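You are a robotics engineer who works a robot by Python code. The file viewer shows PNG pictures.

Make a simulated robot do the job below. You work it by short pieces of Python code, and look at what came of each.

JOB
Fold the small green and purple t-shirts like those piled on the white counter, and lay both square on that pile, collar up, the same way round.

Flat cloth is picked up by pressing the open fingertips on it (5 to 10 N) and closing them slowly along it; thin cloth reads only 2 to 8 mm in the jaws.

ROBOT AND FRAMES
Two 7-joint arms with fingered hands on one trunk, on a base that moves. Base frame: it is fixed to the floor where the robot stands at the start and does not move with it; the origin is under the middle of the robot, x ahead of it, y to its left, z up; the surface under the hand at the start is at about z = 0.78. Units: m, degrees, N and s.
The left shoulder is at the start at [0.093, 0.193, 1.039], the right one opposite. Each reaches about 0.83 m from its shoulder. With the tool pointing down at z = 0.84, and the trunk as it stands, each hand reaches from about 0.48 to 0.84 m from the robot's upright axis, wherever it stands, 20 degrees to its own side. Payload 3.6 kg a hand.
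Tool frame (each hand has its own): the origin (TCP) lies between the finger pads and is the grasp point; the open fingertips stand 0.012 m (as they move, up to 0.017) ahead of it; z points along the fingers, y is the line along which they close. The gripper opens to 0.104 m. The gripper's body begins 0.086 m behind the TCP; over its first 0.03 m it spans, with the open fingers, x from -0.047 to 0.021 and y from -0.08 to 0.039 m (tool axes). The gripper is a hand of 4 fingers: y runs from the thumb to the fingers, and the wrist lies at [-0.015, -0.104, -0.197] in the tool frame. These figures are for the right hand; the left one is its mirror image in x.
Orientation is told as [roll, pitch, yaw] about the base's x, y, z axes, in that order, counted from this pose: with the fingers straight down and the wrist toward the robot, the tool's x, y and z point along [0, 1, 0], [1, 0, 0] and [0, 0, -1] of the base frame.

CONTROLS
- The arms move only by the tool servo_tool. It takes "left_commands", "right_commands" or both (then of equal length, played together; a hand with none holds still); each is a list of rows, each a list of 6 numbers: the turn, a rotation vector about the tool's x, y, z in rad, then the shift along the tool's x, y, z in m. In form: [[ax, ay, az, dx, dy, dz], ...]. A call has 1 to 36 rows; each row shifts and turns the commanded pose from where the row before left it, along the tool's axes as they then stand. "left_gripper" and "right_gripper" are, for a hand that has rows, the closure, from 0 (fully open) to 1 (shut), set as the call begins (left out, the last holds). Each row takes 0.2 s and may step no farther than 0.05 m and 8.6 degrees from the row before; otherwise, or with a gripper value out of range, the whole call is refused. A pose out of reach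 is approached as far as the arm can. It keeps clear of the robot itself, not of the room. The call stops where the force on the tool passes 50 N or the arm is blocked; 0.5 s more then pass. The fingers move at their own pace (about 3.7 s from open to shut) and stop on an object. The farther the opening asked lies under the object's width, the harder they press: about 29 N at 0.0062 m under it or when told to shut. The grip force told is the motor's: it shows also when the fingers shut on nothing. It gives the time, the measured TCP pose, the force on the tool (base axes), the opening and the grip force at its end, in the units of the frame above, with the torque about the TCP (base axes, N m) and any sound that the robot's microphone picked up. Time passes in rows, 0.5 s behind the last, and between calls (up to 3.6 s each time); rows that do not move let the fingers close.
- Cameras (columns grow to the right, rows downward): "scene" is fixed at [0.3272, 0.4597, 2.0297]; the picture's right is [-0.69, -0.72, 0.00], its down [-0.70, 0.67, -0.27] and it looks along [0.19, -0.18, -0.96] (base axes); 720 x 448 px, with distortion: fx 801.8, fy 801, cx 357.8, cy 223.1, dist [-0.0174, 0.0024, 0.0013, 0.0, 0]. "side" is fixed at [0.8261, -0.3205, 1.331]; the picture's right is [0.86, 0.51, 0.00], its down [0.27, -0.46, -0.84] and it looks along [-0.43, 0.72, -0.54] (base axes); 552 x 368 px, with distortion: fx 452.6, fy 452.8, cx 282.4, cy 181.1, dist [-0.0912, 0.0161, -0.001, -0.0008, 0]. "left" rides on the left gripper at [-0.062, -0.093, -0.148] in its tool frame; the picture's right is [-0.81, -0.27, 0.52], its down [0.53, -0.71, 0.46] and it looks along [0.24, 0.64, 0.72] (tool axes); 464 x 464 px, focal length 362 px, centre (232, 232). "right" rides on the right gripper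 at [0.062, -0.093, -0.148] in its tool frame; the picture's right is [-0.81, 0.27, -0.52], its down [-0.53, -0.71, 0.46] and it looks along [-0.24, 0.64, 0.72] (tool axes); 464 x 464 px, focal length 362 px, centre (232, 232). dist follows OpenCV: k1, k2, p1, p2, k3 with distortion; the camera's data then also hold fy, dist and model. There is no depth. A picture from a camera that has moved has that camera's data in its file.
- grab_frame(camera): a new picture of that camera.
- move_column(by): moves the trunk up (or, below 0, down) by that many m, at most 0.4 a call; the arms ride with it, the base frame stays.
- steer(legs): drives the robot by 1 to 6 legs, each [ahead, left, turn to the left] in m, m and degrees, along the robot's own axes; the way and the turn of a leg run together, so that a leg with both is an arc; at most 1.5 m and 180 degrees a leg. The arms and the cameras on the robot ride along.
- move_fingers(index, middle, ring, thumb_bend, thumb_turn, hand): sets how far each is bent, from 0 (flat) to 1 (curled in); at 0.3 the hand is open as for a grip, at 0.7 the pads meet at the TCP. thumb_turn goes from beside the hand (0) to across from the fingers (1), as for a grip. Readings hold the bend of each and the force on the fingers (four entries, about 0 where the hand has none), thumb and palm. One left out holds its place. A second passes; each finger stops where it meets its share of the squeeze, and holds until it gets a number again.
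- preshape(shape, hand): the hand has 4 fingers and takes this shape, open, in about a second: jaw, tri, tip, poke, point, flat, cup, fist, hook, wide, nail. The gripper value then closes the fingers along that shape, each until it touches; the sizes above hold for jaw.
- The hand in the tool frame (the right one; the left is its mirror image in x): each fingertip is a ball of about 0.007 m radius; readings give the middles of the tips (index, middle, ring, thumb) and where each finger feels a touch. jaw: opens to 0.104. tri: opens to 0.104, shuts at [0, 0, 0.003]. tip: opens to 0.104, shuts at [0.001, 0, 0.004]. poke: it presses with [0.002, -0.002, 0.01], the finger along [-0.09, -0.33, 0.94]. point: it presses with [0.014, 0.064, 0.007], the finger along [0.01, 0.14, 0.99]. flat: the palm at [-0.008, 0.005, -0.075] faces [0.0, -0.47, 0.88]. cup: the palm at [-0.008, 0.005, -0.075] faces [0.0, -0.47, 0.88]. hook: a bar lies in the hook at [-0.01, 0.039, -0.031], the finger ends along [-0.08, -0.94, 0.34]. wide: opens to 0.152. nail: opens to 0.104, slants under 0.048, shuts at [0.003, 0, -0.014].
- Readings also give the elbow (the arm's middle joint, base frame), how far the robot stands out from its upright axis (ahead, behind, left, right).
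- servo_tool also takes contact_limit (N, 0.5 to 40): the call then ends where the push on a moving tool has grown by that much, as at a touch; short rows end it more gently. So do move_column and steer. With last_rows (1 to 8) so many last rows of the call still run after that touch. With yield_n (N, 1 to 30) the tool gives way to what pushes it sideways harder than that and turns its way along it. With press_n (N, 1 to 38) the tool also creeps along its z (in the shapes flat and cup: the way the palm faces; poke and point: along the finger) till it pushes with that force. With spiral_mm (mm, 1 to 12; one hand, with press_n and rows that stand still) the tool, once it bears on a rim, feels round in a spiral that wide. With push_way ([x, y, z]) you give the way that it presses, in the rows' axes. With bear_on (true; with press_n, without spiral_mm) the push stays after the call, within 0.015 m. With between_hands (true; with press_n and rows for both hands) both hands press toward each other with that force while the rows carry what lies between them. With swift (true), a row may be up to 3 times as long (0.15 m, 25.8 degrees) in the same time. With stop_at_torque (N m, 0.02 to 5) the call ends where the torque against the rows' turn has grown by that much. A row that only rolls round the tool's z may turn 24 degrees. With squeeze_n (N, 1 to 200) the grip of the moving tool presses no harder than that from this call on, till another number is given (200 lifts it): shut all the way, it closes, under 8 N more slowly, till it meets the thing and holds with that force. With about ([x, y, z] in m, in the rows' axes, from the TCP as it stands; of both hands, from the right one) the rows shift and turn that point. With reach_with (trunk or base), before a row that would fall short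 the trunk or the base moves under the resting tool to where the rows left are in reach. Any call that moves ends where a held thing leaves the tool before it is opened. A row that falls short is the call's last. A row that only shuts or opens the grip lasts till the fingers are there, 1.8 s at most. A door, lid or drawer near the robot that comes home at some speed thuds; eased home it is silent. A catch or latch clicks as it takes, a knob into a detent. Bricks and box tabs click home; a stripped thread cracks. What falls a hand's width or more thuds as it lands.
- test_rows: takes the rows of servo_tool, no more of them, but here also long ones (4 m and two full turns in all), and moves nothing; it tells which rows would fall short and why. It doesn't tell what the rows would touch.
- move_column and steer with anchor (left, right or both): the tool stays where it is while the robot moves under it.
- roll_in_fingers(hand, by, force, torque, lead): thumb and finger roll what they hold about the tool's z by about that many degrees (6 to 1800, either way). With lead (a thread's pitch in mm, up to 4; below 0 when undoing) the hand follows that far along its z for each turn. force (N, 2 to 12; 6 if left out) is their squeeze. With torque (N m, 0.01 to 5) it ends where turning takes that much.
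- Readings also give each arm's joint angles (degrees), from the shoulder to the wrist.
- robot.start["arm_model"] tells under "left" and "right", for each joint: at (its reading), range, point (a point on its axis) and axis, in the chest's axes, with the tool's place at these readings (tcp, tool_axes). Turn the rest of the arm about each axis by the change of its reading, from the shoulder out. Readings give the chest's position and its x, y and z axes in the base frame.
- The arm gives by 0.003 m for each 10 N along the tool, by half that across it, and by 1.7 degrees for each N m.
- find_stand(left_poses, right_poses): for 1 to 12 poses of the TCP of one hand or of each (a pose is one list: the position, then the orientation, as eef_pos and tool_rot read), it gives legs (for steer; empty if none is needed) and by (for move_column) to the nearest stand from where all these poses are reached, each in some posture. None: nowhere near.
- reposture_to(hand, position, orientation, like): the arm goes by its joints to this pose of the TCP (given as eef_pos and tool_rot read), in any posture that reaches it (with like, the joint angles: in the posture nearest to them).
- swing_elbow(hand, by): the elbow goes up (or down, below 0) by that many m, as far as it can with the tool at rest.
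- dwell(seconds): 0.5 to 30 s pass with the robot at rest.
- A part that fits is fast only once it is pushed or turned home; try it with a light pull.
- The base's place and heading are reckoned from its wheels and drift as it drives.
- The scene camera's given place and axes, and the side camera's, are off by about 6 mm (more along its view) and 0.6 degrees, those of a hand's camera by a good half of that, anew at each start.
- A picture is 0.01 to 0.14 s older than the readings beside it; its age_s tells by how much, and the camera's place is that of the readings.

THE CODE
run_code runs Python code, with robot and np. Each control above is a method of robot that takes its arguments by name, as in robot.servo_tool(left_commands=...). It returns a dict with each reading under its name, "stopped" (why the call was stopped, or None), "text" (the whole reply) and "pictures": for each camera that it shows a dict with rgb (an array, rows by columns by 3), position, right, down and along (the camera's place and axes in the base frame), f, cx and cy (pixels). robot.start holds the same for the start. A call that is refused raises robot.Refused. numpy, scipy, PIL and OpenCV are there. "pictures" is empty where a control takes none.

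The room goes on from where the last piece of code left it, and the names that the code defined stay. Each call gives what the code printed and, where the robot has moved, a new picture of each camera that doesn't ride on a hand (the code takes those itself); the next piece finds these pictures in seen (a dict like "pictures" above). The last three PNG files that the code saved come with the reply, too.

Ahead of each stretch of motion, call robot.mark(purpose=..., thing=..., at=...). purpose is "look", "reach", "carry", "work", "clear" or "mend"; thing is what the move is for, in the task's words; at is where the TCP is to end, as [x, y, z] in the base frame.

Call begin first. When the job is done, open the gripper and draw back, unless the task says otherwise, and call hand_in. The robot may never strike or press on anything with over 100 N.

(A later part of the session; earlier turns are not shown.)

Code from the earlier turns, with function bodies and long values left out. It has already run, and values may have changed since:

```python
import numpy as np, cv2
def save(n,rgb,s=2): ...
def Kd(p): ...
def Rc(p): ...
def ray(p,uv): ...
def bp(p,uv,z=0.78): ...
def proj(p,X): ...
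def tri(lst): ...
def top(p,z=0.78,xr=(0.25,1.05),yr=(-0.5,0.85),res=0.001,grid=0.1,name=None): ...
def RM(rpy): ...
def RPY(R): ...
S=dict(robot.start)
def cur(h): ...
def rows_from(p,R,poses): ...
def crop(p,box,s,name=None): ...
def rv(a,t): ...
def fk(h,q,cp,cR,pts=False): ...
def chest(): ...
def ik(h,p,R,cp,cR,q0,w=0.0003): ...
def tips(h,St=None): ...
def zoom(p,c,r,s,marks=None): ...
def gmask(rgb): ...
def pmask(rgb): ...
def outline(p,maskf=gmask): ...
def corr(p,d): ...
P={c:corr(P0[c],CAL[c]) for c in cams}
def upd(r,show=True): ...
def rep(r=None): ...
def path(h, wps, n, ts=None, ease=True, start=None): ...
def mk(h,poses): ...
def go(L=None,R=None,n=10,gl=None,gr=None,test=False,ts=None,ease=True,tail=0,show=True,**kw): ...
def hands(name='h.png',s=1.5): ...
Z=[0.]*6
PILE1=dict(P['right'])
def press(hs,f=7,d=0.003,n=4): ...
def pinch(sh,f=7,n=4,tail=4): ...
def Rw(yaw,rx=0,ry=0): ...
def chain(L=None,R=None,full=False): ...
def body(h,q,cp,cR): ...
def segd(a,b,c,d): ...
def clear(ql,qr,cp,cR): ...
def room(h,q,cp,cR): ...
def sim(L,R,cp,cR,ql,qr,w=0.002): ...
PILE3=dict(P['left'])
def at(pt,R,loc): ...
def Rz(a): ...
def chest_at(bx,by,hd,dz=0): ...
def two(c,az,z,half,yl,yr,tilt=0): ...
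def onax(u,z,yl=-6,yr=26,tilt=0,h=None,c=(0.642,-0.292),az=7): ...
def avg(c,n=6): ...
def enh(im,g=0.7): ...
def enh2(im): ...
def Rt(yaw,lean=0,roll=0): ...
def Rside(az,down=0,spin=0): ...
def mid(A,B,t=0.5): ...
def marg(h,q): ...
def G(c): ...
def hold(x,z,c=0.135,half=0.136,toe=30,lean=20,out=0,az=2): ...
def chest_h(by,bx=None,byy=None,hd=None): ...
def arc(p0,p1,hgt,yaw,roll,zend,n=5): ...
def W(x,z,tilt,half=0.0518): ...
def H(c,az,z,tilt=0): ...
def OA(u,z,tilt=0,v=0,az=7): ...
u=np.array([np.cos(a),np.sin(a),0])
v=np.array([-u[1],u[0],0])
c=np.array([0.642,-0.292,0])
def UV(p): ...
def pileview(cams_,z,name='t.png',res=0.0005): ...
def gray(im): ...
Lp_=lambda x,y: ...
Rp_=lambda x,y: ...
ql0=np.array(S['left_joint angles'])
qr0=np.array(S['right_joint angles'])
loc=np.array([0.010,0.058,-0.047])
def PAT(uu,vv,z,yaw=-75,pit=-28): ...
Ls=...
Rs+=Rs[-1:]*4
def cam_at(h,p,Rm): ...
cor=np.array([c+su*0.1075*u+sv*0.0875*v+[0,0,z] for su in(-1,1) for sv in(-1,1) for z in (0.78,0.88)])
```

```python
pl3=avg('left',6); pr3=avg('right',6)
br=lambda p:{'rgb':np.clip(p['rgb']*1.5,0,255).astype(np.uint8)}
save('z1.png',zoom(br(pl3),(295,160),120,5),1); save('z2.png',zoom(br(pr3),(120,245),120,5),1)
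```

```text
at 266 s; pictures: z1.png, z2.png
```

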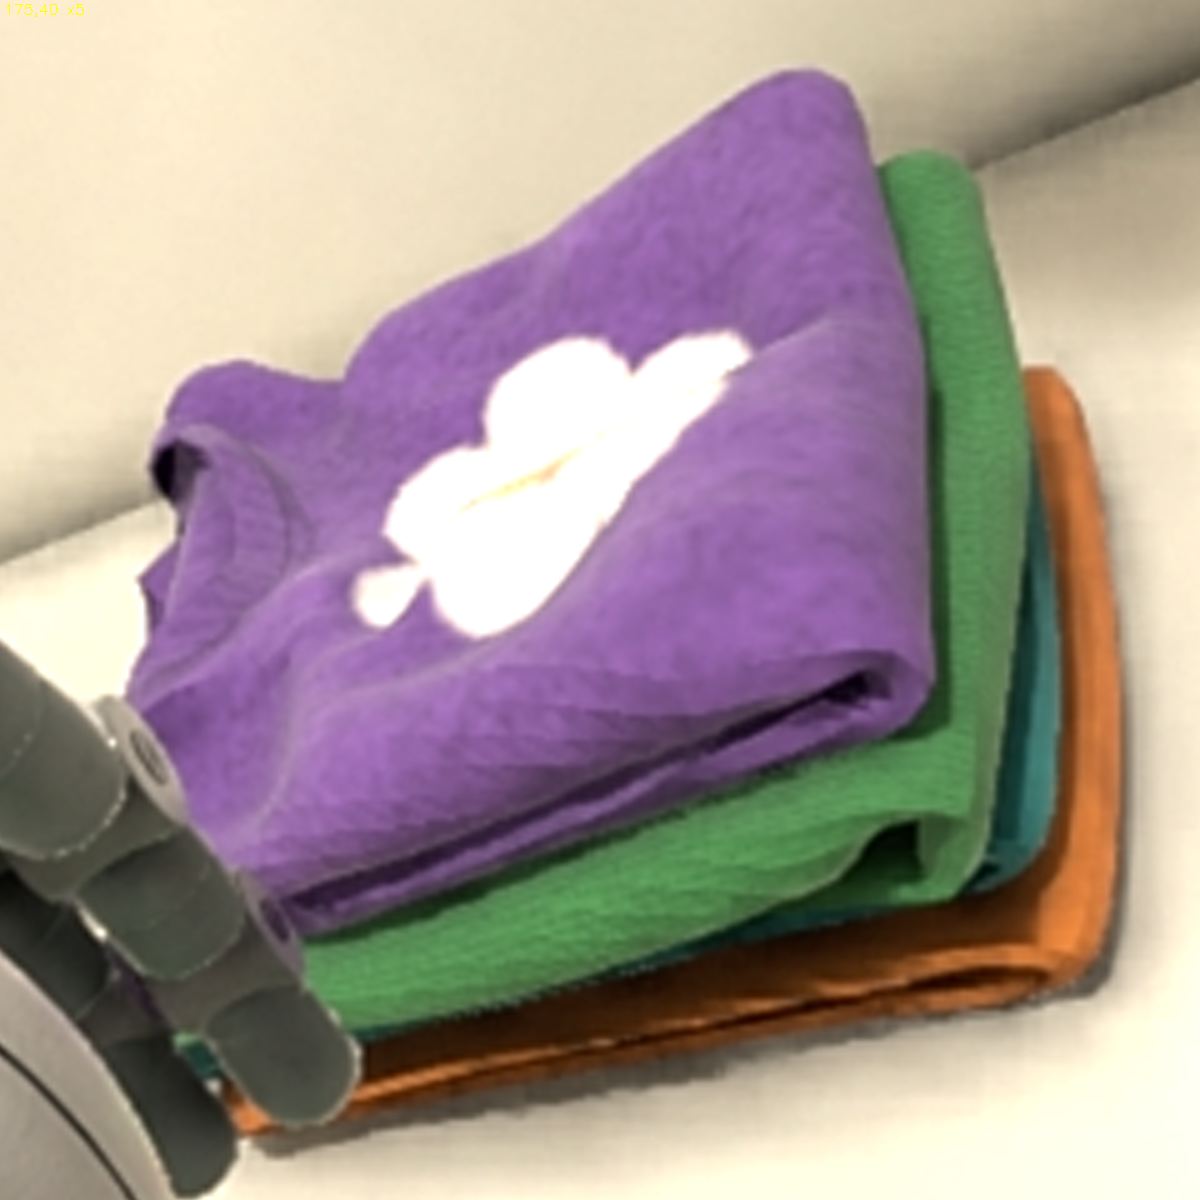

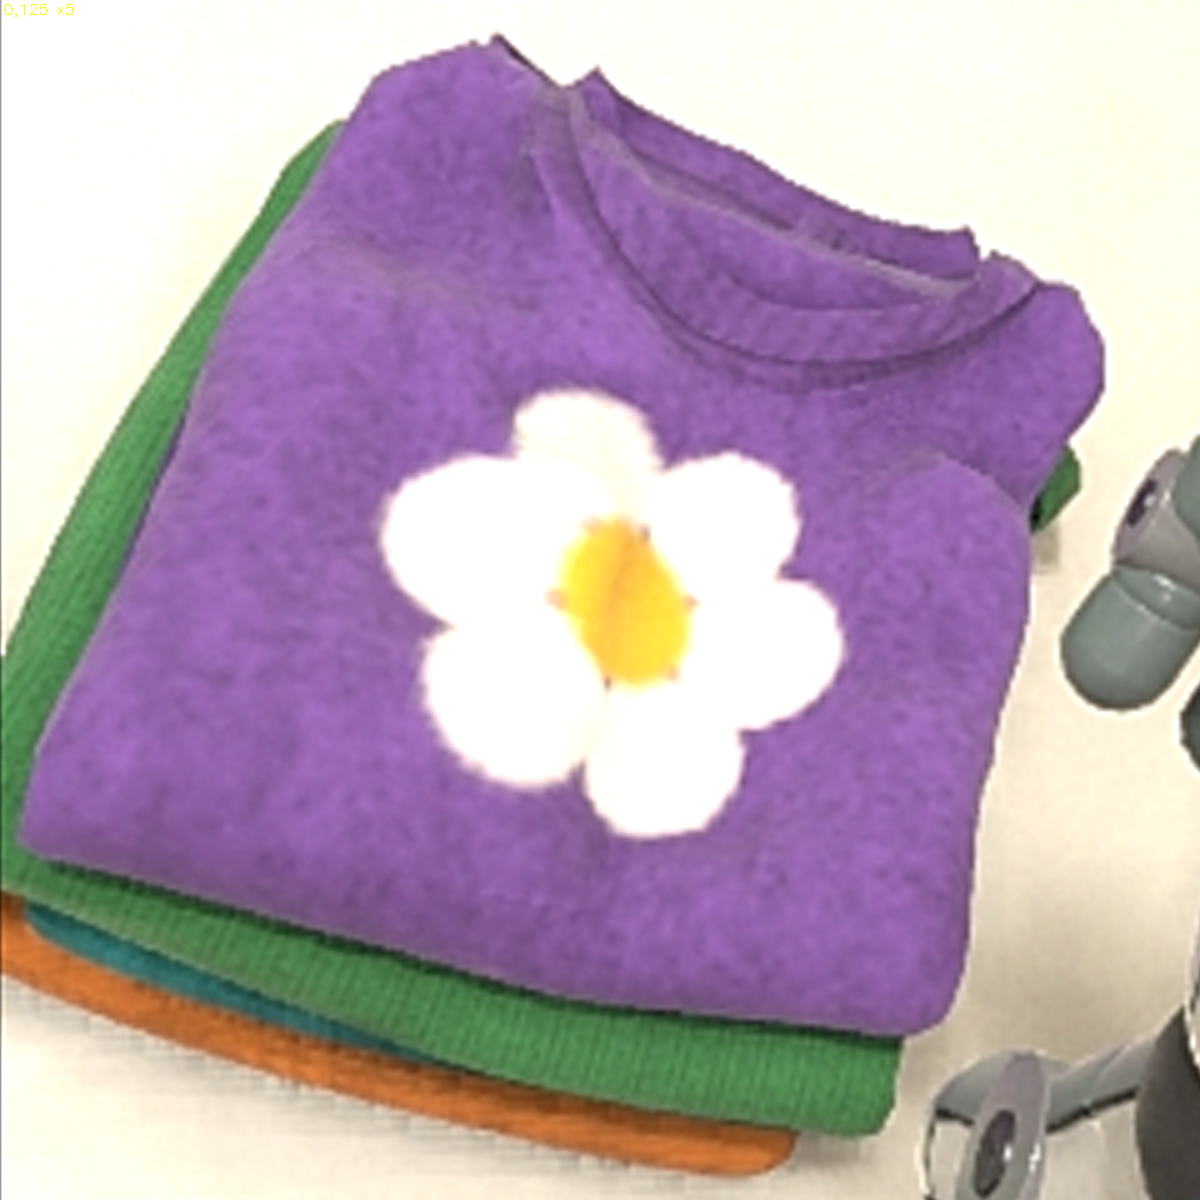

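```python
Lq=lambda x,y:(175+(x-2)/5,40+(y-2)/5); Rq=lambda x,y:((x-2)/5,125+(y-2)/5)
for nm,a_,b_ in [('purple NR',(830,80),(940,1010)),('purple NL',(925,680),(25,845)),('purple FR',(235,365),(1095,340)),('hump R',(385,320),(1000,490)),('notch r1',(487,445),(778,580)),('notch r2',(633,373),(745,730)),('left petal',(485,635),(380,525)),('green NR',(955,160),(880,1120)),('orange NR',(1060,378),(785,1160)),('collar tip R',(160,440),(1000,258))]:
    p,e=tri([(pl3,Lq(*a_)),(pr3,Rq(*b_))]); print(nm,UV(p),np.round(e,1).tolist())
```

```text
purple NR [-0.087 -0.078  0.882] [[0.8, -0.2], [0.1, -0.8]]
purple NL [-0.098  0.079  0.862] [[1.5, -0.3], [0.4, -1.3]]
purple FR [ 0.071 -0.082  0.882] [[-3.1, 0.1], [-0.6, 3.2]]
hump R [ 0.022 -0.066  0.883] [[-2.9, 0.2], [-0.6, 3.0]]
notch r1 [-0.004 -0.029  0.864] [[0.3, -0.1], [0.0, -0.4]]
notch r2 [-0.04  -0.03   0.866] [[0.4, -0.1], [0.0, -0.4]]
left petal [-0.024  0.049  0.874] [[3.9, -0.5], [0.6, -3.8]]
green NR [-0.103 -0.082  0.852] [[1.3, -0.4], [0.3, -1.3]]
orange NR [-0.105 -0.083  0.79 ] [[0.0, -0.0], [-0.0, -0.1]]
collar tip R [ 0.08  -0.053  0.886] [[-1.4, 0.0], [-0.3, 1.4]]
at 266 s; pictures: none, as the robot has not moved
```

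```python
robot.mark(purpose='reach',thing='purple t-shirt',at=PAT(-0.07,-0.01,0.905)[0].tolist())
r=upd(robot.preshape(shape='flat',hand='left'))
ft=np.array(S['left_fingertips']); print(ft)
n_=np.array([0,-0.47,0.88]); t_=np.array([0,0.88,0.47]); pm=np.array([0.008,0.005,-0.075])
print('along',((ft-pm)@t_).round(3),'normal',((ft-pm)@n_).round(3),'x',ft[:,0])
hands()
```

```text
t 266.7 stopped None base [0.1144, 0.0968, -21.4] out [0.61, 0.27, 0.44, 0.52] chest [0.1706, 0.0775, 1.1443]
  left [0.5603, -0.08, 0.9346] [-0.2, -9.9, -57.1] F [-0.2, 0.4, -0.2] op 0.096 gf 0.2 ff [0.1, 0.0, 0.0, 0.0, 0.1, 0.0] elb [0.559, 0.326, 1.103] q [113.2, 40.6, -86.8, 127.2, 45.7, -63.9, 59.4]
  right [0.5304, -0.3341, 1.0494] [-0.3, 5.9, -5.3] F [0.0, 0.1, -0.1] op 0.0422 gf 0.1 ff [0.0, 0.0, 0.0, 0.0, 0.0, 0.0] elb [0.192, -0.412, 1.137] q [117.4, 59.4, -63.0, 102.6, 79.8, -86.1, 24.8]
[[-0.012   0.093  -0.0195]
 [ 0.0098  0.1002 -0.0126]
 [ 0.0326  0.0899 -0.0163]
 [-0.0433  0.0551 -0.0456]]
along [0.104 0.113 0.102 0.058] normal [0.007 0.01  0.012 0.002] x [-0.012   0.0098  0.0326 -0.0433]
at 267 s; pictures: scene, side, h.png
```

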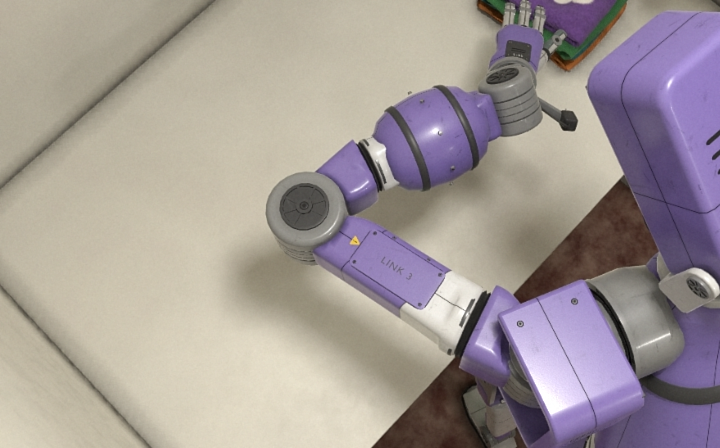

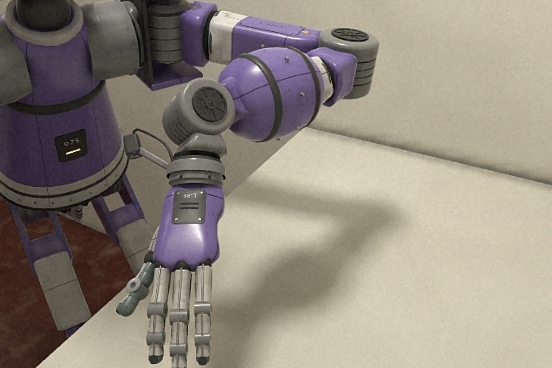

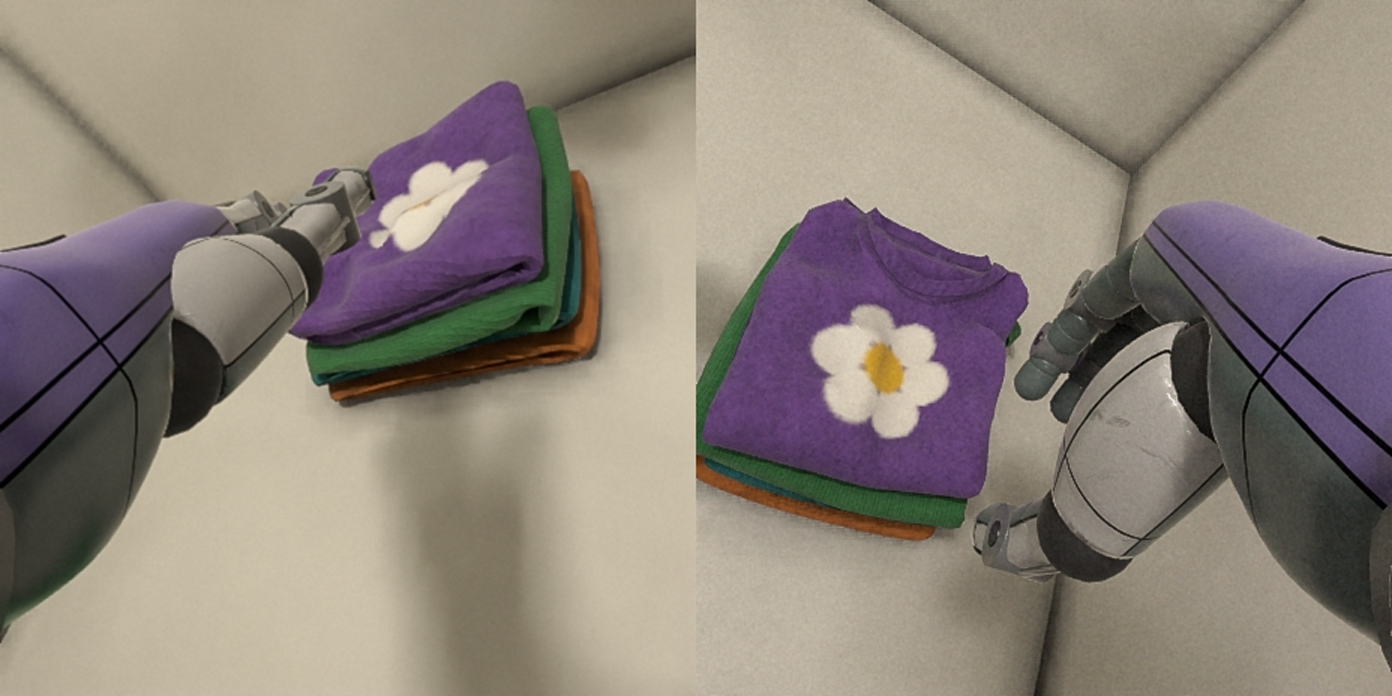

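```python
loc=np.array([0.0098,0.1002,-0.0126])+0.007*n_
ql0=np.array(S['left_joint angles']); qr0=np.array(S['right_joint angles'])
W1=[PAT(-0.062,-0.02,0.925,-74,-27),PAT(-0.062,-0.068,0.905,-78,-30),PAT(-0.062,-0.07,0.868,-78,-30)]
W2=[PAT(-0.062,-0.07,0.84,-78,-30),PAT(-0.055,-0.07,0.905,-76,-30),PAT(0.055,-0.068,0.905,-68,-29),PAT(0.058,-0.068,0.84,-68,-29)]
sim(W1+W2,[cur('right')]*7,*chest(),ql0,qr0); print(chain(W1+W2))
robot.mark(purpose='work',thing='purple t-shirt',at=PAT(-0.062,-0.07,0.85,-78,-30)[0].tolist())
r=go(W1,None,n=13,ts=[6,9.5,13])
if r is not None:
    r=upd(robot.servo_tool(left_commands=[[0,0,0,0,-0.47*0.006,0.88*0.006]]+[Z]*7,press_n=5))
    print(UV(tips('left')[1]))
hands()
```

```text
0 0 [ 99  21 -88 101  23 -36  53] [117  59 -63 103  80 -86  25] [0.11 4.   5.  ] (np.float64(0.138), np.float64(0.377)) (np.float64(0.304), np.float64(0.049))
0 0 [ 98  13 -91  86  23 -23  50] [117  59 -63 103  80 -86  25] [0.1 4.  5. ] (np.float64(0.111), np.float64(0.377)) (np.float64(0.304), np.float64(0.049))
0 0 [ 94  11 -90  81  19 -20  49] [117  59 -63 103  80 -86  25] [0.13 4.   5.  ] (np.float64(0.074), np.float64(0.377)) (np.float64(0.304), np.float64(0.049))
0 0 [ 90  10 -90  77  17 -17  49] [117  59 -63 103  80 -86  25] [0.155 4.    5.   ] (np.float64(0.046), np.float64(0.377)) (np.float64(0.304), np.float64(0.049))
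0 0 [ 97  12 -89  85  22 -26  50] [117  59 -63 103  80 -86  25] [0.1 4.  5. ] (np.float64(0.111), np.float64(0.377)) (np.float64(0.304), np.float64(0.049))
0 0 [102  11 -92  71  30 -19  49] [117  59 -63 103  80 -86  25] [0.145 4.    5.   ] (np.float64(0.114), np.float64(0.377)) (np.float64(0.304), np.float64(0.049))
0 0 [ 95   8 -90  60  25 -12  47] [117  59 -63 103  80 -86  25] [0.192 4.    5.   ] (np.float64(0.049), np.float64(0.377)) (np.float64(0.304), np.float64(0.049))
ok
t 269.7 stopped None base [0.1144, 0.0968, -21.4] out [0.64, 0.27, 0.28, 0.52] chest [0.1706, 0.0775, 1.144]
  left [0.5631, -0.2922, 0.8143] [0.3, -30.2, -78.1] F [-0.4, 1.0, -0.2] op 0.0 gf 0.0 ff [0.1, 0.1, 0.0, 0.1, 0.0, 0.0] elb [0.528, 0.179, 0.993] q [93.8, 11.2, -90.7, 80.8, 18.2, -19.8, 50.5]
  right [0.5303, -0.3343, 1.0496] [-0.3, 5.9, -5.3] F [-0.3, 0.1, -0.3] op 0.0422 gf 0.1 ff [0.0, 0.1, 0.0, 0.0, 0.0, 0.1] elb [0.192, -0.412, 1.137] q [117.4, 59.5, -62.9, 102.5, 79.9, -86.1, 24.7]
t 271.8 stopped None base [0.1144, 0.0968, -21.4] out [0.64, 0.27, 0.28, 0.52] chest [0.1705, 0.0776, 1.1441]
  left [0.5632, -0.2935, 0.7921] [0.3, -30.2, -78.1] F [-0.6, 1.1, 1.0] op 0.0 gf 0.1 ff [0.0, 0.0, 0.0, 0.0, 0.0, 0.1] elb [0.519, 0.175, 0.979] q [90.8, 10.0, -90.0, 77.2, 16.2, -17.4, 49.7]
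  right [0.5302, -0.3342, 1.0496] [-0.3, 5.9, -5.3] F [-0.2, 0.2, -0.4] op 0.0422 gf 0.1 ff [0.0, 0.1, 0.0, 0.1, 0.0, 0.0] elb [0.192, -0.412, 1.137] q [117.4, 59.4, -62.9, 102.5, 79.9, -86.1, 24.7]
[-0.061 -0.072  0.862]
at 272 s; pictures: scene, side, h.png
```

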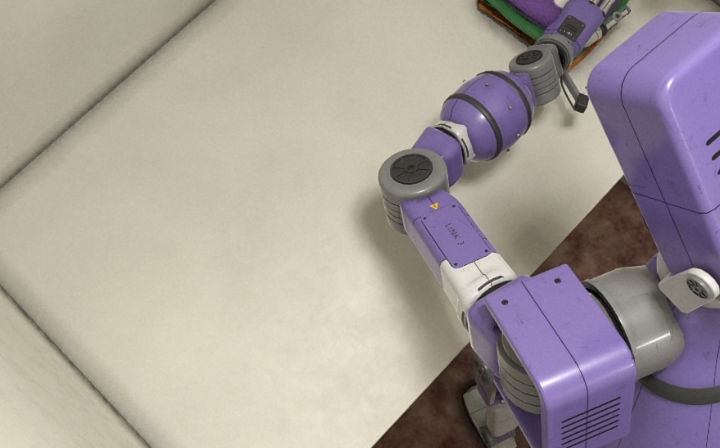

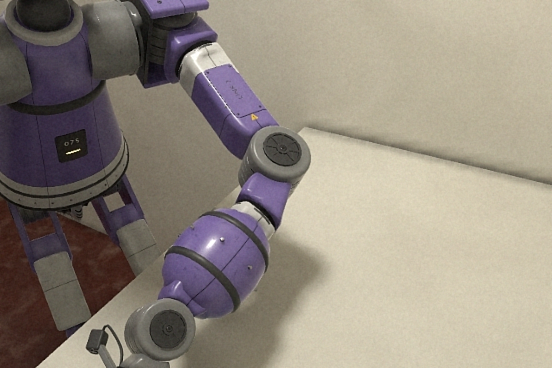

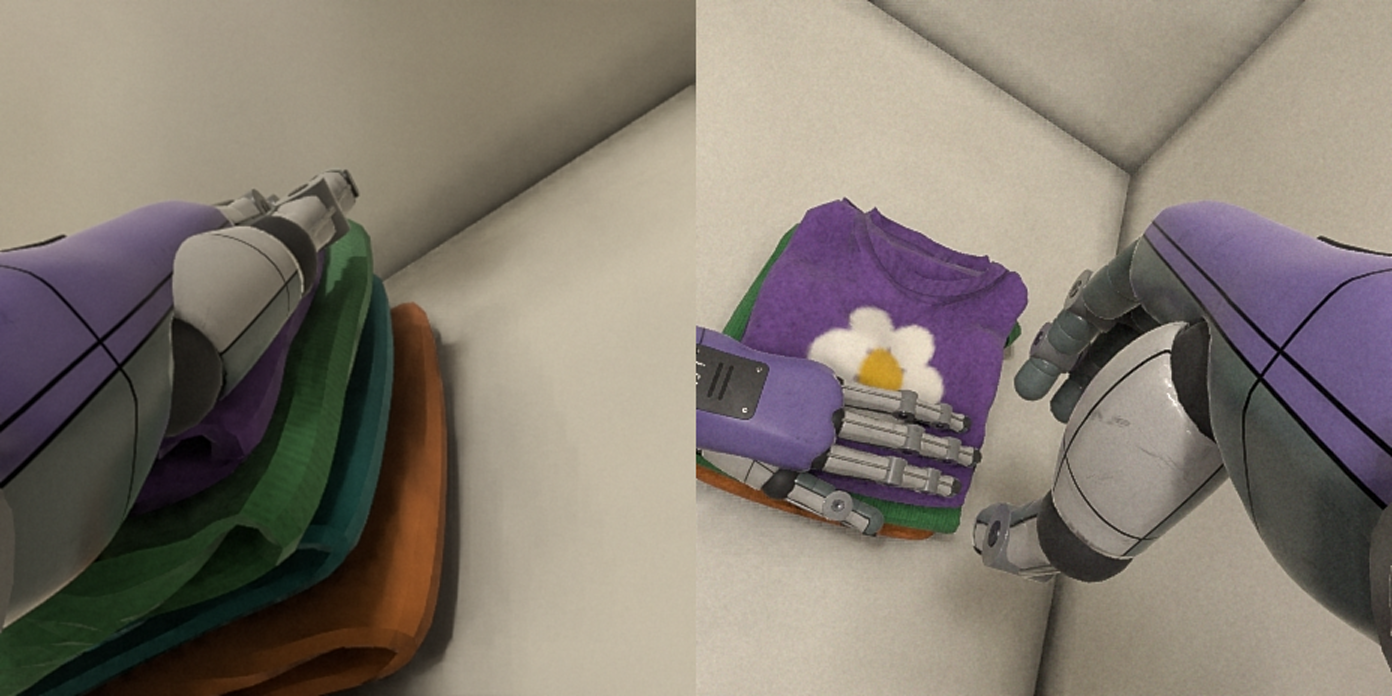

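```python
r=upd(robot.servo_tool(left_commands=[Z]*6,press_n=5)); print(UV(tips('left')[1]),S['left_fingertips'])
hands('h0.png')
```

```text
t 277.3 stopped None base [0.1144, 0.0968, -21.4] out [0.64, 0.27, 0.28, 0.52] chest [0.1704, 0.0777, 1.1441]
  left [0.5636, -0.2931, 0.7869] [0.3, -30.2, -78.1] F [-0.9, 1.1, 2.4] op 0.096 gf 0.1 ff [0.1, 0.1, 0.1, 0.0, 0.0, 0.0] elb [0.517, 0.175, 0.976] q [90.1, 9.8, -89.8, 76.4, 15.7, -16.8, 49.5]
  right [0.5301, -0.3341, 1.0497] [-0.3, 5.9, -5.3] F [-0.4, 0.3, -0.4] op 0.0422 gf 0.0 ff [0.0, 0.0, 0.1, 0.0, 0.0, 0.0] elb [0.192, -0.412, 1.137] q [117.4, 59.5, -62.9, 102.5, 79.9, -86.1, 24.7]
[-0.06  -0.073  0.857] [[-0.011, 0.0959, -0.0253], [0.0106, 0.1062, -0.019], [0.0328, 0.0972, -0.0247], [-0.0357, 0.0579, -0.0474]]
at 278 s; pictures: scene, side, h0.png
```

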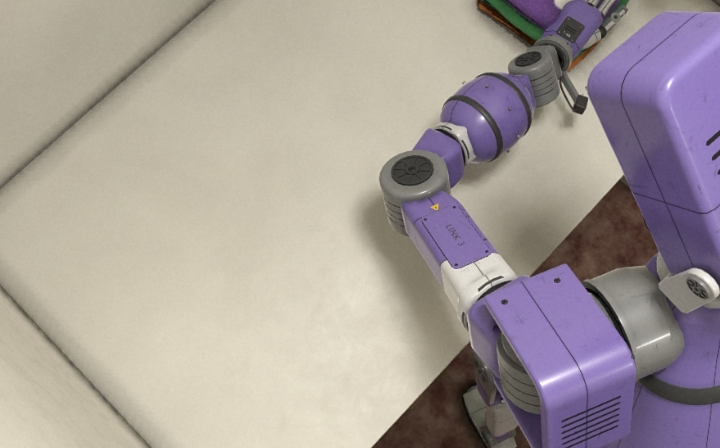

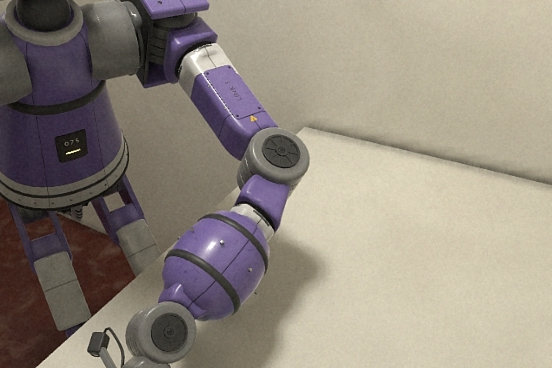

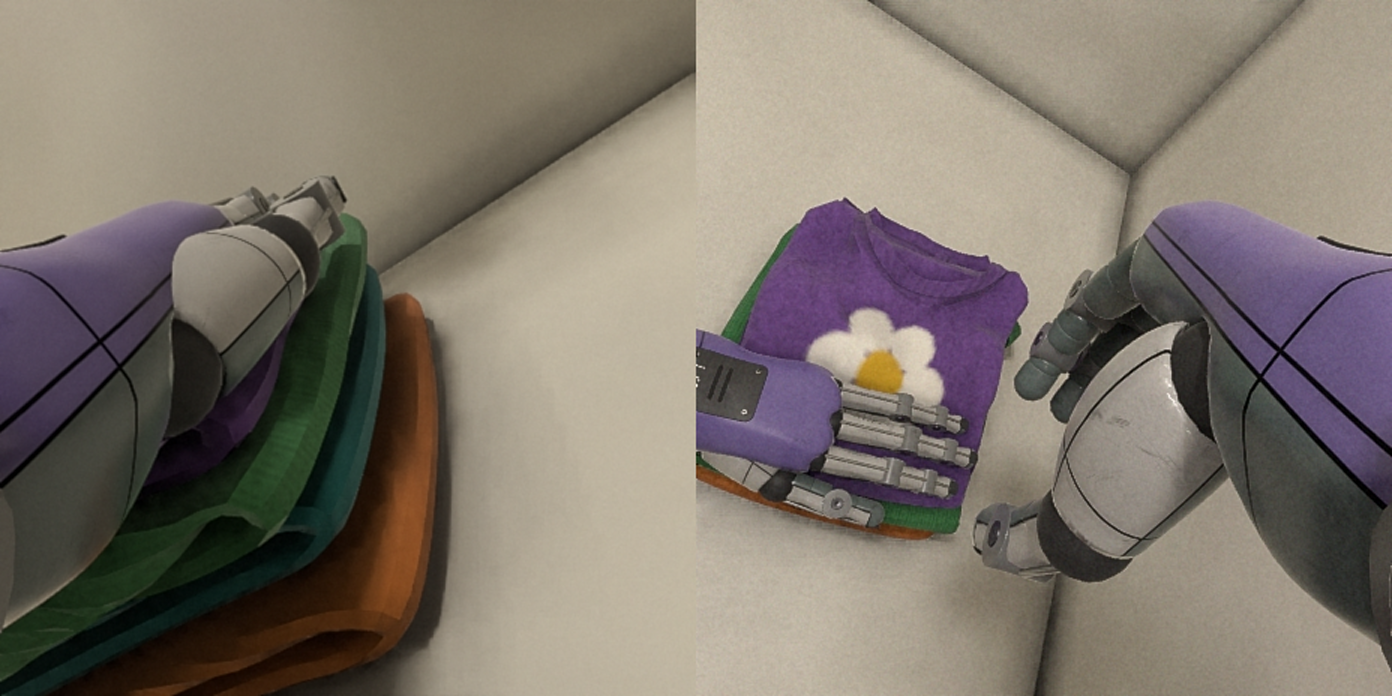

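```python
p0,R0=cur('left')
pf,Rf=PAT(0.052,-0.068,0.845,-70,-30); pf[2]=0.789
Wp=[(p0+[0,0,0.045],R0),((p0+pf)/2+[0,0,0.072],mid(R0,Rf,0.5) if False else RM([0,-30,-74])),(pf+[0,0,0.05],Rf),(pf+[0,0,0.008],Rf),(pf,Rf)]
r=go(Wp,None,n=17,ts=[3.5,7,10.5,14.5,17],ease=False,tail=2)
hands('h0.png')
robot.mark(purpose='clear',thing='purple t-shirt',at=[0.56,-0.08,0.935])
r=go([(pf+[0,0,0.06],Rf),((0.62,-0.2,0.90),RM([0,-22,-66])),((0.56,-0.08,0.935),RM([0,-10,-57]))],None,n=14,ts=[4.5,9,14])
hands(); pileview(('scene','left','right'),0.87)
```

```text
Traceback (most recent call last):
  File "code131", line 4, in <module>
    r=go(Wp,None,n=17,ts=[3.5,7,10.5,14.5,17],ease=False,tail=2)
  File "code8", line 23, in go
    if L is not None: a['left_commands']=mk('left',path('left',L,n,ts,ease))+[[0.]*6]*tail
                                         ~~^^^^^^^^^^^^^^^^^^^^^^^^^^^^^^^^^
  File "code8", line 19, in mk
    assert np.linalg.norm(a[:,3:],axis=1).max()<0.0499 and np.degrees(np.linalg.norm(a[:,:3],axis=1)).max()<8.55,(h,np.linalg.norm(a[:,3:],axis=1).max(),np.degrees(np.linalg.norm(a[:,:3],axis=1)).max())
           ^^^^^^^^^^^^^^^^^^^^^^^^^^^^^^^^^^^^^^^^^^^^^^^^^^^^^^^^^^^^^^^^^^^^^^^^^^^^^^^^^^^^^^^^^^^^^^^^^^^^^
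AssertionError: ('left', np.float64(0.04048562415664934), np.float64(23.652257683133712))
at 278 s; pictures: none, as the robot has not moved
```

```python
R0=np.array([[0,1,0],[1,0,0],[0,0,-1.]])
pa,Ra=cur('left'); print(pa,Ra.round(3), tips('left').round(3))
pf,Rf=PAT(0.052,-0.068,0.845,-70,-30); print(pf,Rf.round(3))
```

```text
[ 0.5636 -0.2931  0.7869] [[ 0.978  0.178  0.109]
 [ 0.209 -0.846 -0.491]
 [ 0.005  0.503 -0.864]] [[ 0.567 -0.364  0.857]
 [ 0.591 -0.371  0.857]
 [ 0.61  -0.356  0.857]
 [ 0.534 -0.326  0.857]]
[ 0.66508727 -0.28066841  0.7909678 ] [[ 0.94   0.296  0.171]
 [ 0.342 -0.814 -0.47 ]
 [ 0.     0.5   -0.866]]
at 278 s; pictures: none, as the robot has not moved
```

```python
pf[2]=0.789
Wp=[(pa+[0,0,0.045],Ra),((pa+pf)/2+[0,0,0.068],RM([0,-30,-74])),(pf+[0,0,0.05],Rf),(pf+[0,0,0.008],Rf),(pf,Rf)]
robot.mark(purpose='work',thing='purple t-shirt',at=pf.tolist())
r=go(Wp,None,n=17,ts=[3.5,7,10.5,14.5,17],ease=False,tail=2)
hands('h0.png')
if r is not None and not r['stopped']:
    robot.mark(purpose='clear',thing='purple t-shirt',at=[0.56,-0.08,0.935])
    r=go([(pf+[0,0,0.06],Rf),((0.625,-0.2,0.905),RM([0,-22,-66])),((0.56,-0.08,0.935),RM([0,-10,-57]))],None,n=14,ts=[4.5,9,14])
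hands(); pileview(('scene','left','right'),0.87)
```

```text
t 281.9 stopped None base [0.1144, 0.0968, -21.4] out [0.73, 0.27, 0.27, 0.52] chest [0.1703, 0.0777, 1.1441]
  left [0.6655, -0.2813, 0.7901] [-0.1, -29.9, -70.0] F [-1.0, 1.3, 3.3] op 0.0 gf 0.2 ff [0.0, 0.1, 0.1, 0.1, 0.0, 0.0] elb [0.526, 0.161, 1.001] q [95.6, 8.0, -91.9, 60.0, 27.9, -9.0, 45.0]
  right [0.53, -0.3341, 1.0497] [-0.3, 5.9, -5.3] F [-0.3, 0.1, -0.3] op 0.0422 gf 0.2 ff [0.0, 0.0, 0.1, 0.0, 0.1, 0.0] elb [0.192, -0.412, 1.137] q [117.4, 59.5, -62.9, 102.5, 79.9, -86.1, 24.7]
t 285.3 stopped None base [0.1144, 0.0968, -21.4] out [0.61, 0.27, 0.44, 0.52] chest [0.1705, 0.0775, 1.1445]
  left [0.5601, -0.0797, 0.9331] [0.2, -10.2, -56.9] F [-0.4, 0.5, -0.2] op 0.096 gf 0.1 ff [0.0, 0.0, 0.1, 0.0, 0.0, 0.0] elb [0.561, 0.325, 1.127] q [119.3, 40.5, -94.0, 127.6, 44.8, -60.6, 64.1]
  right [0.5303, -0.3345, 1.0499] [-0.3, 5.9, -5.3] F [-0.7, 0.1, -0.3] op 0.0422 gf 0.1 ff [0.0, 0.1, 0.0, 0.1, 0.0, 0.0] elb [0.192, -0.412, 1.138] q [117.4, 59.5, -62.9, 102.5, 79.9, -86.1, 24.7]
at 285 s; pictures: scene, side, h0.png, h.png, t.png
```

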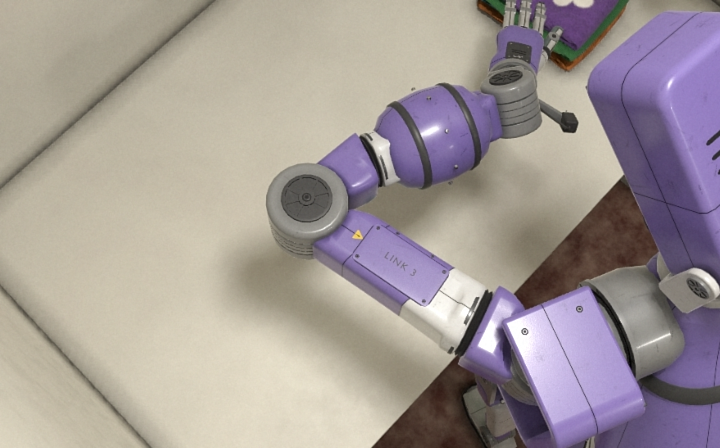

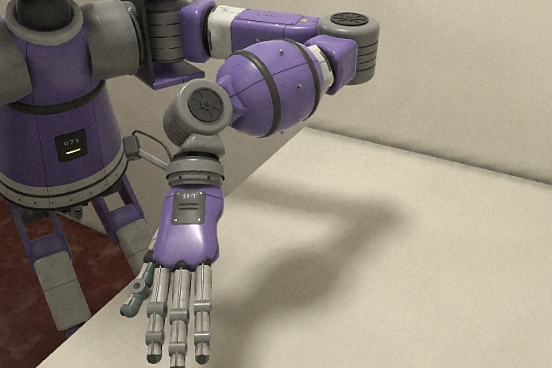

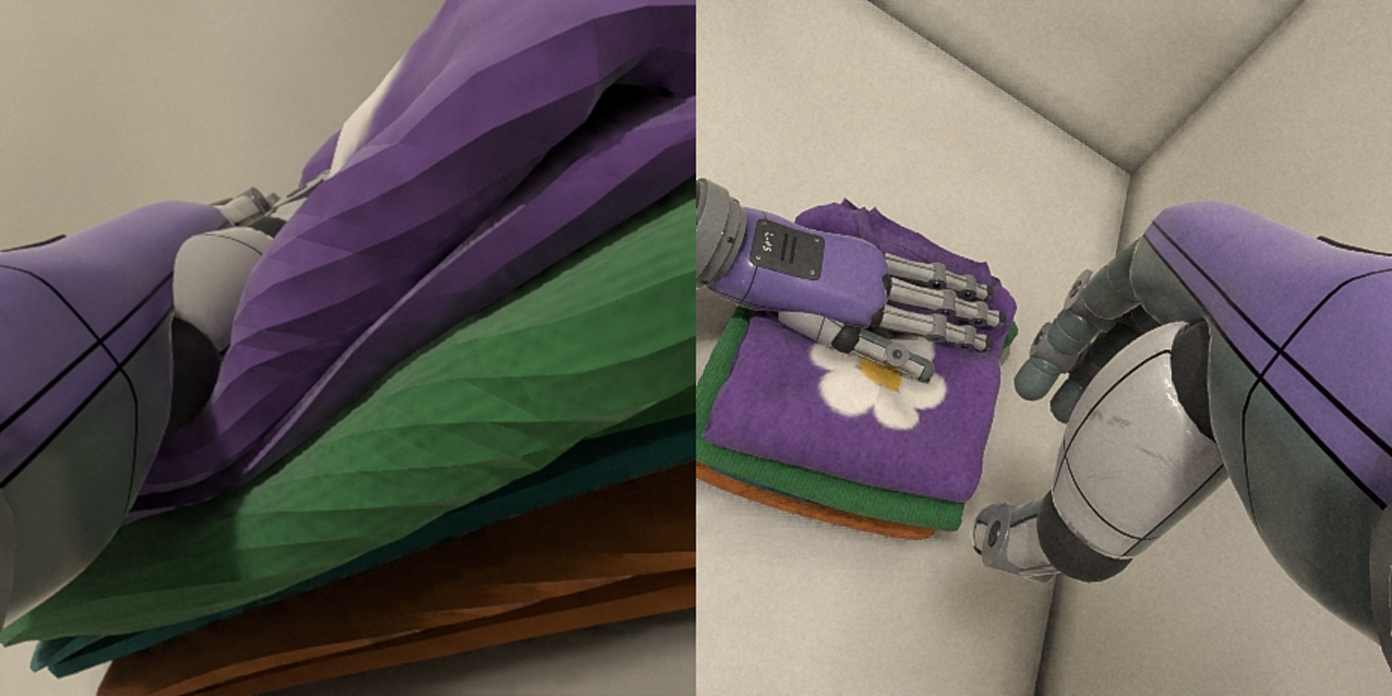

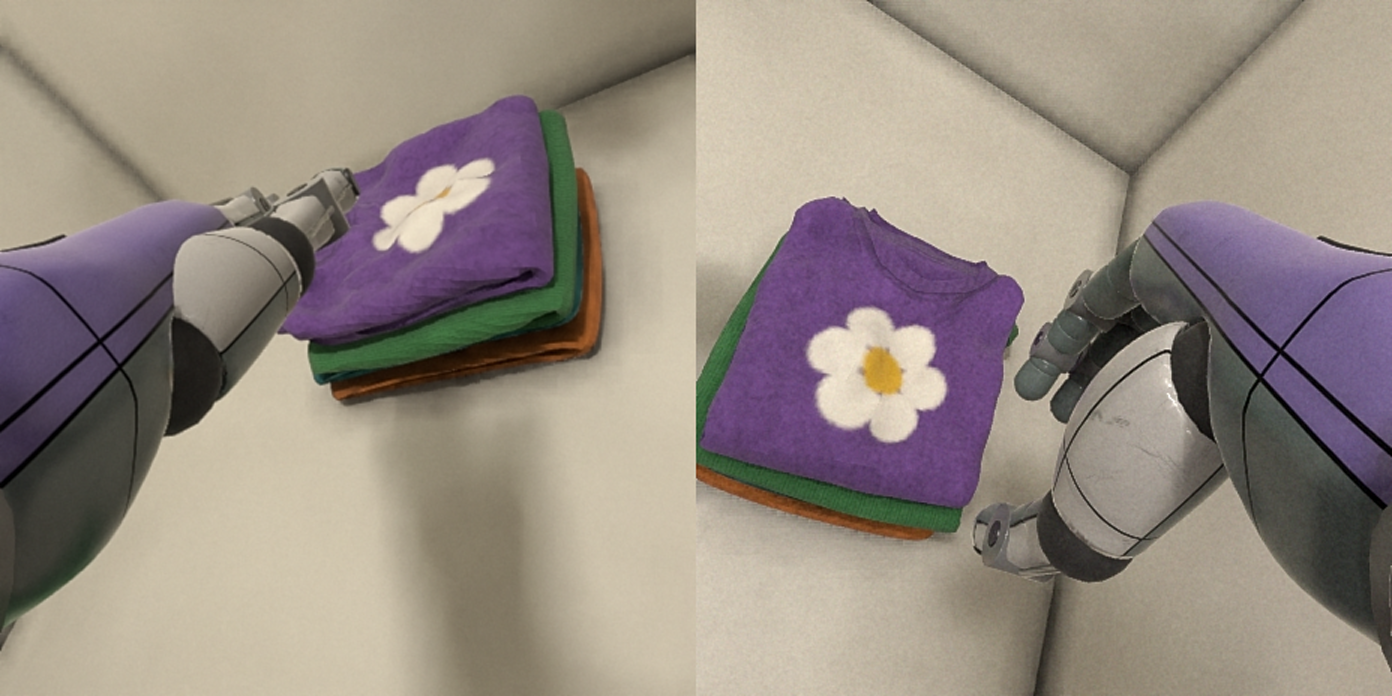

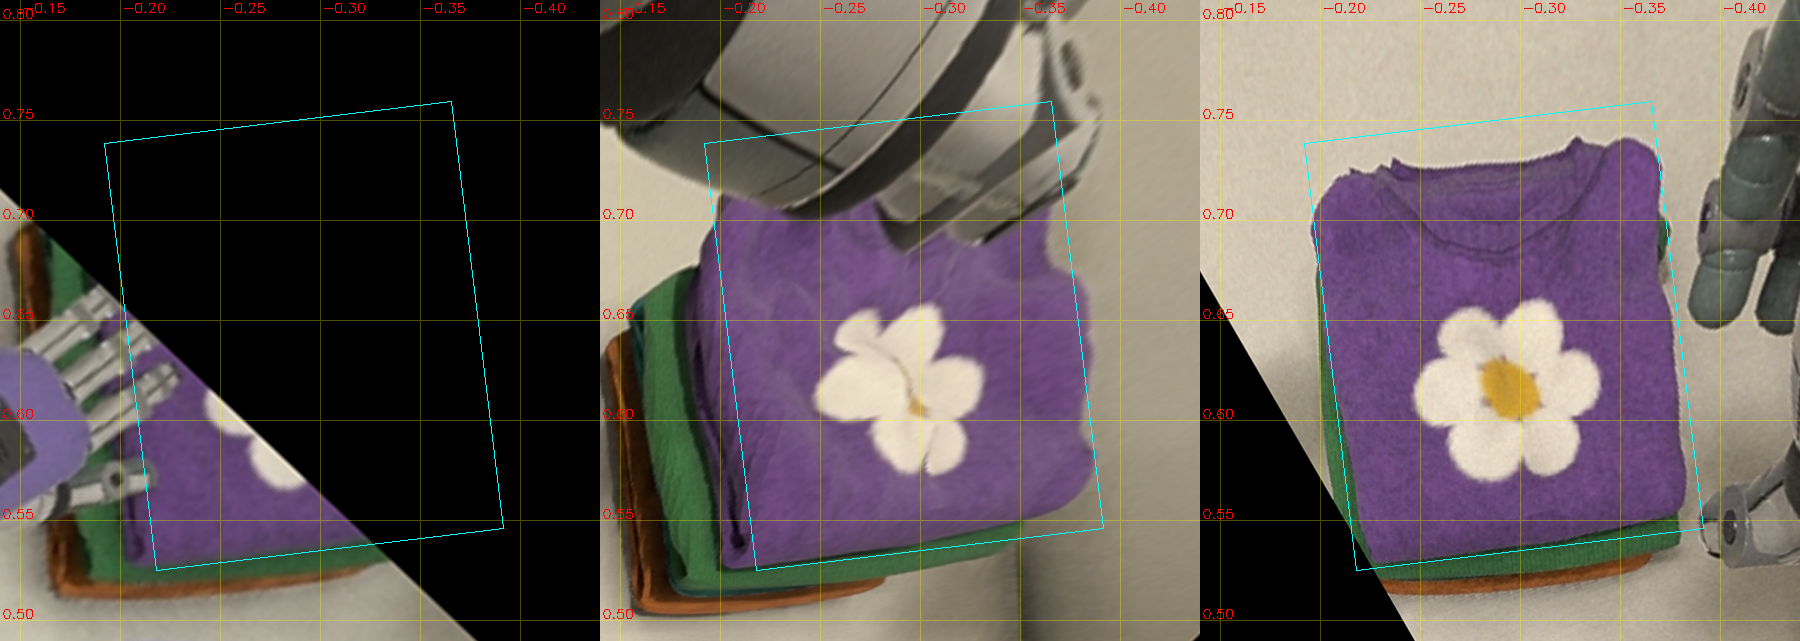

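```python
pr4=avg('right',4)
pr_,Rr_=cur('right')
robot.mark(purpose='clear',thing='purple t-shirt',at=[0.39,-0.27,1.06])
r=go(None,[(pr_+[-0.012,0.012,0.01],Rr_)],n=2,gr=0.0)
r=upd(robot.steer(legs=[[-0.14,0,0]]))
hands()
res=0.0006
ims=[top(p_,z_,(0.49,0.81),(-0.44,-0.14),res,0.05) for p_,z_ in ((PILE1,0.823),(PILE3,0.823),(pr4,0.865))]
save('t.png',np.hstack(ims),1)
print(S['left_opening'],S['right_opening'])
```

```text
t 286.1 stopped None base [0.1144, 0.0968, -21.4] out [0.61, 0.27, 0.44, 0.52] chest [0.1705, 0.0776, 1.1445]
  left [0.5603, -0.0797, 0.9331] [0.2, -10.2, -57.0] F [-0.4, 0.3, -0.2] op 0.096 gf 0.0 ff [0.1, 0.1, 0.1, 0.1, 0.0, 0.0] elb [0.561, 0.325, 1.127] q [119.4, 40.5, -94.0, 127.5, 45.0, -60.6, 64.0]
  right [0.5184, -0.3229, 1.06] [-0.4, 5.8, -5.3] F [0.0, -0.1, 0.0] op 0.0954 gf 0.0 ff [0.0, 0.0, 0.0, 0.0, 0.0, 0.0] elb [0.187, -0.413, 1.141] q [118.3, 60.3, -62.0, 105.8, 80.9, -88.0, 27.2]
t 287.8 stopped None base [-0.0142, 0.1493, -21.4] out [0.61, 0.27, 0.44, 0.52] chest [0.0378, 0.1294, 1.1445]
  left [0.4272, -0.0289, 0.9334] [0.2, -10.2, -57.1] F [-0.4, 0.3, -0.3] op 0.096 gf 0.0 ff [0.1, 0.0, 0.0, 0.0, 0.1, 0.0] elb [0.43, 0.376, 1.127] q [119.4, 40.5, -94.0, 127.5, 45.0, -60.6, 64.0]
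  right [0.3846, -0.2715, 1.0599] [-0.3, 5.9, -5.4] F [-0.4, -0.1, 0.0] op 0.099 gf 0.0 ff [0.0, 0.1, 0.1, 0.1, 0.1, 0.1] elb [0.054, -0.362, 1.141] q [118.2, 60.3, -62.0, 105.9, 80.9, -88.0, 27.2]
0.096 0.099
at 288 s; pictures: scene, side, h.png, t.png
```

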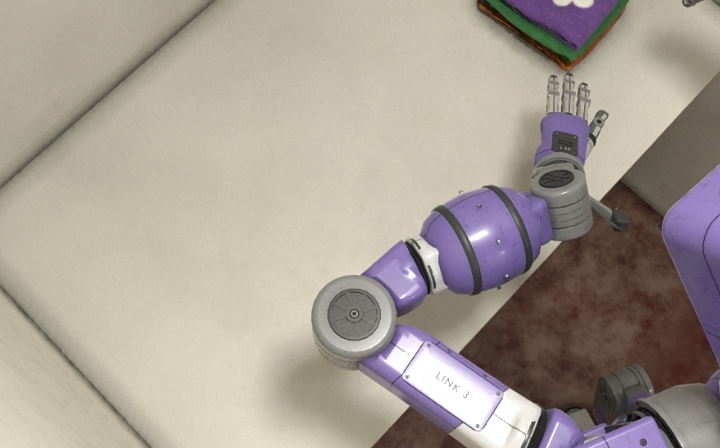

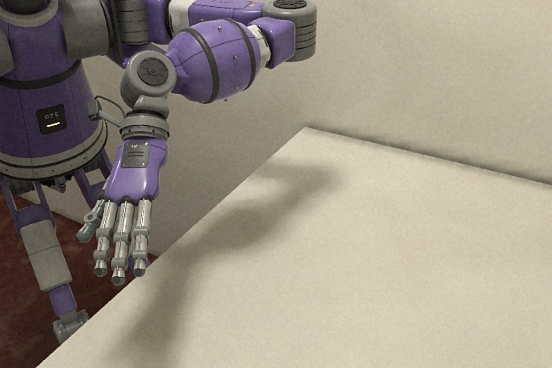

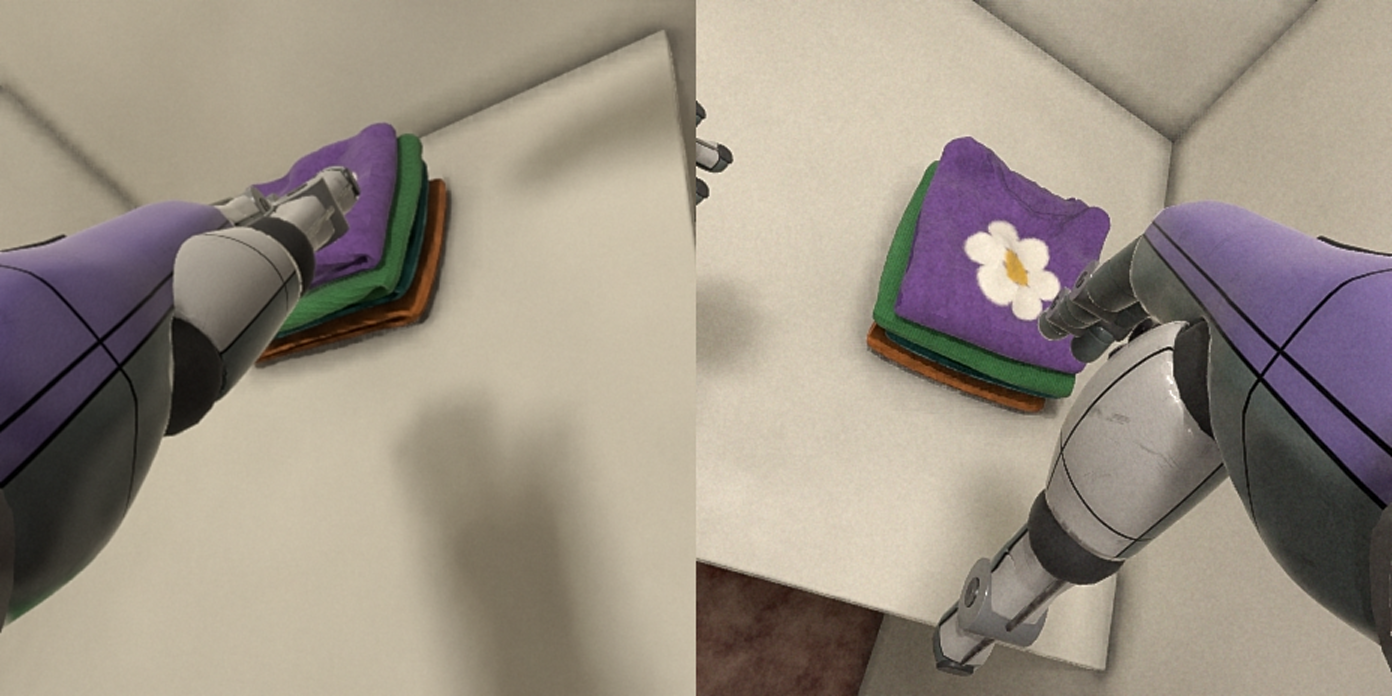

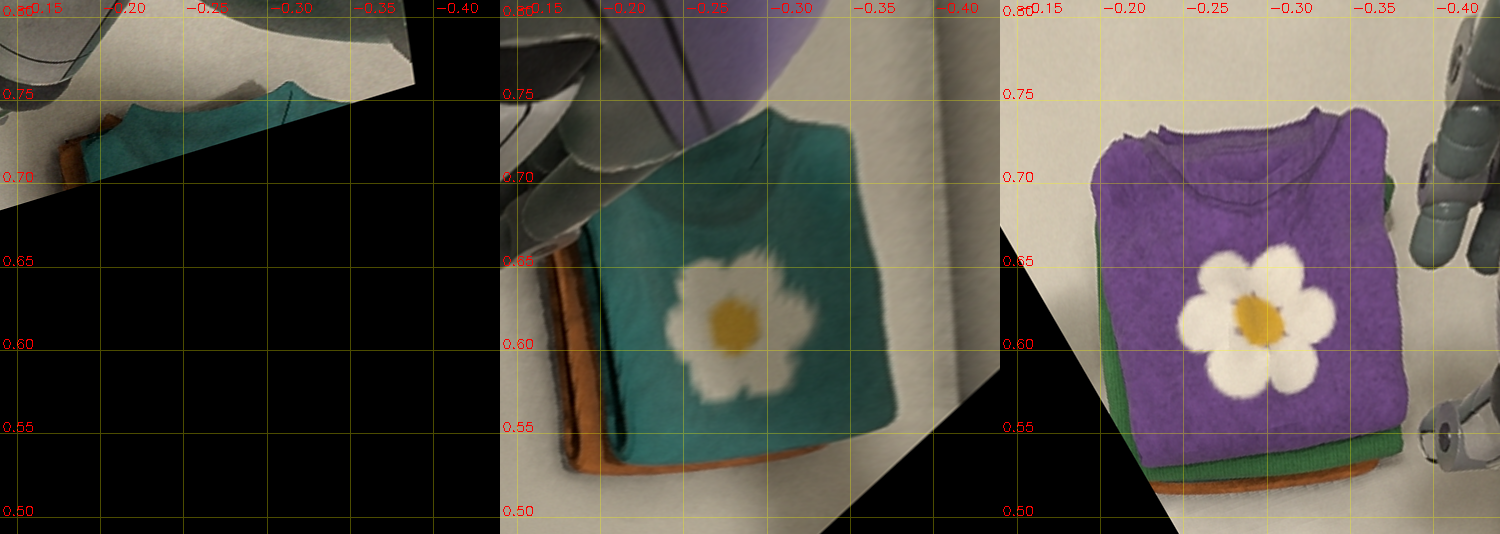

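Request:
hand_in()

```text
Handed in.
```

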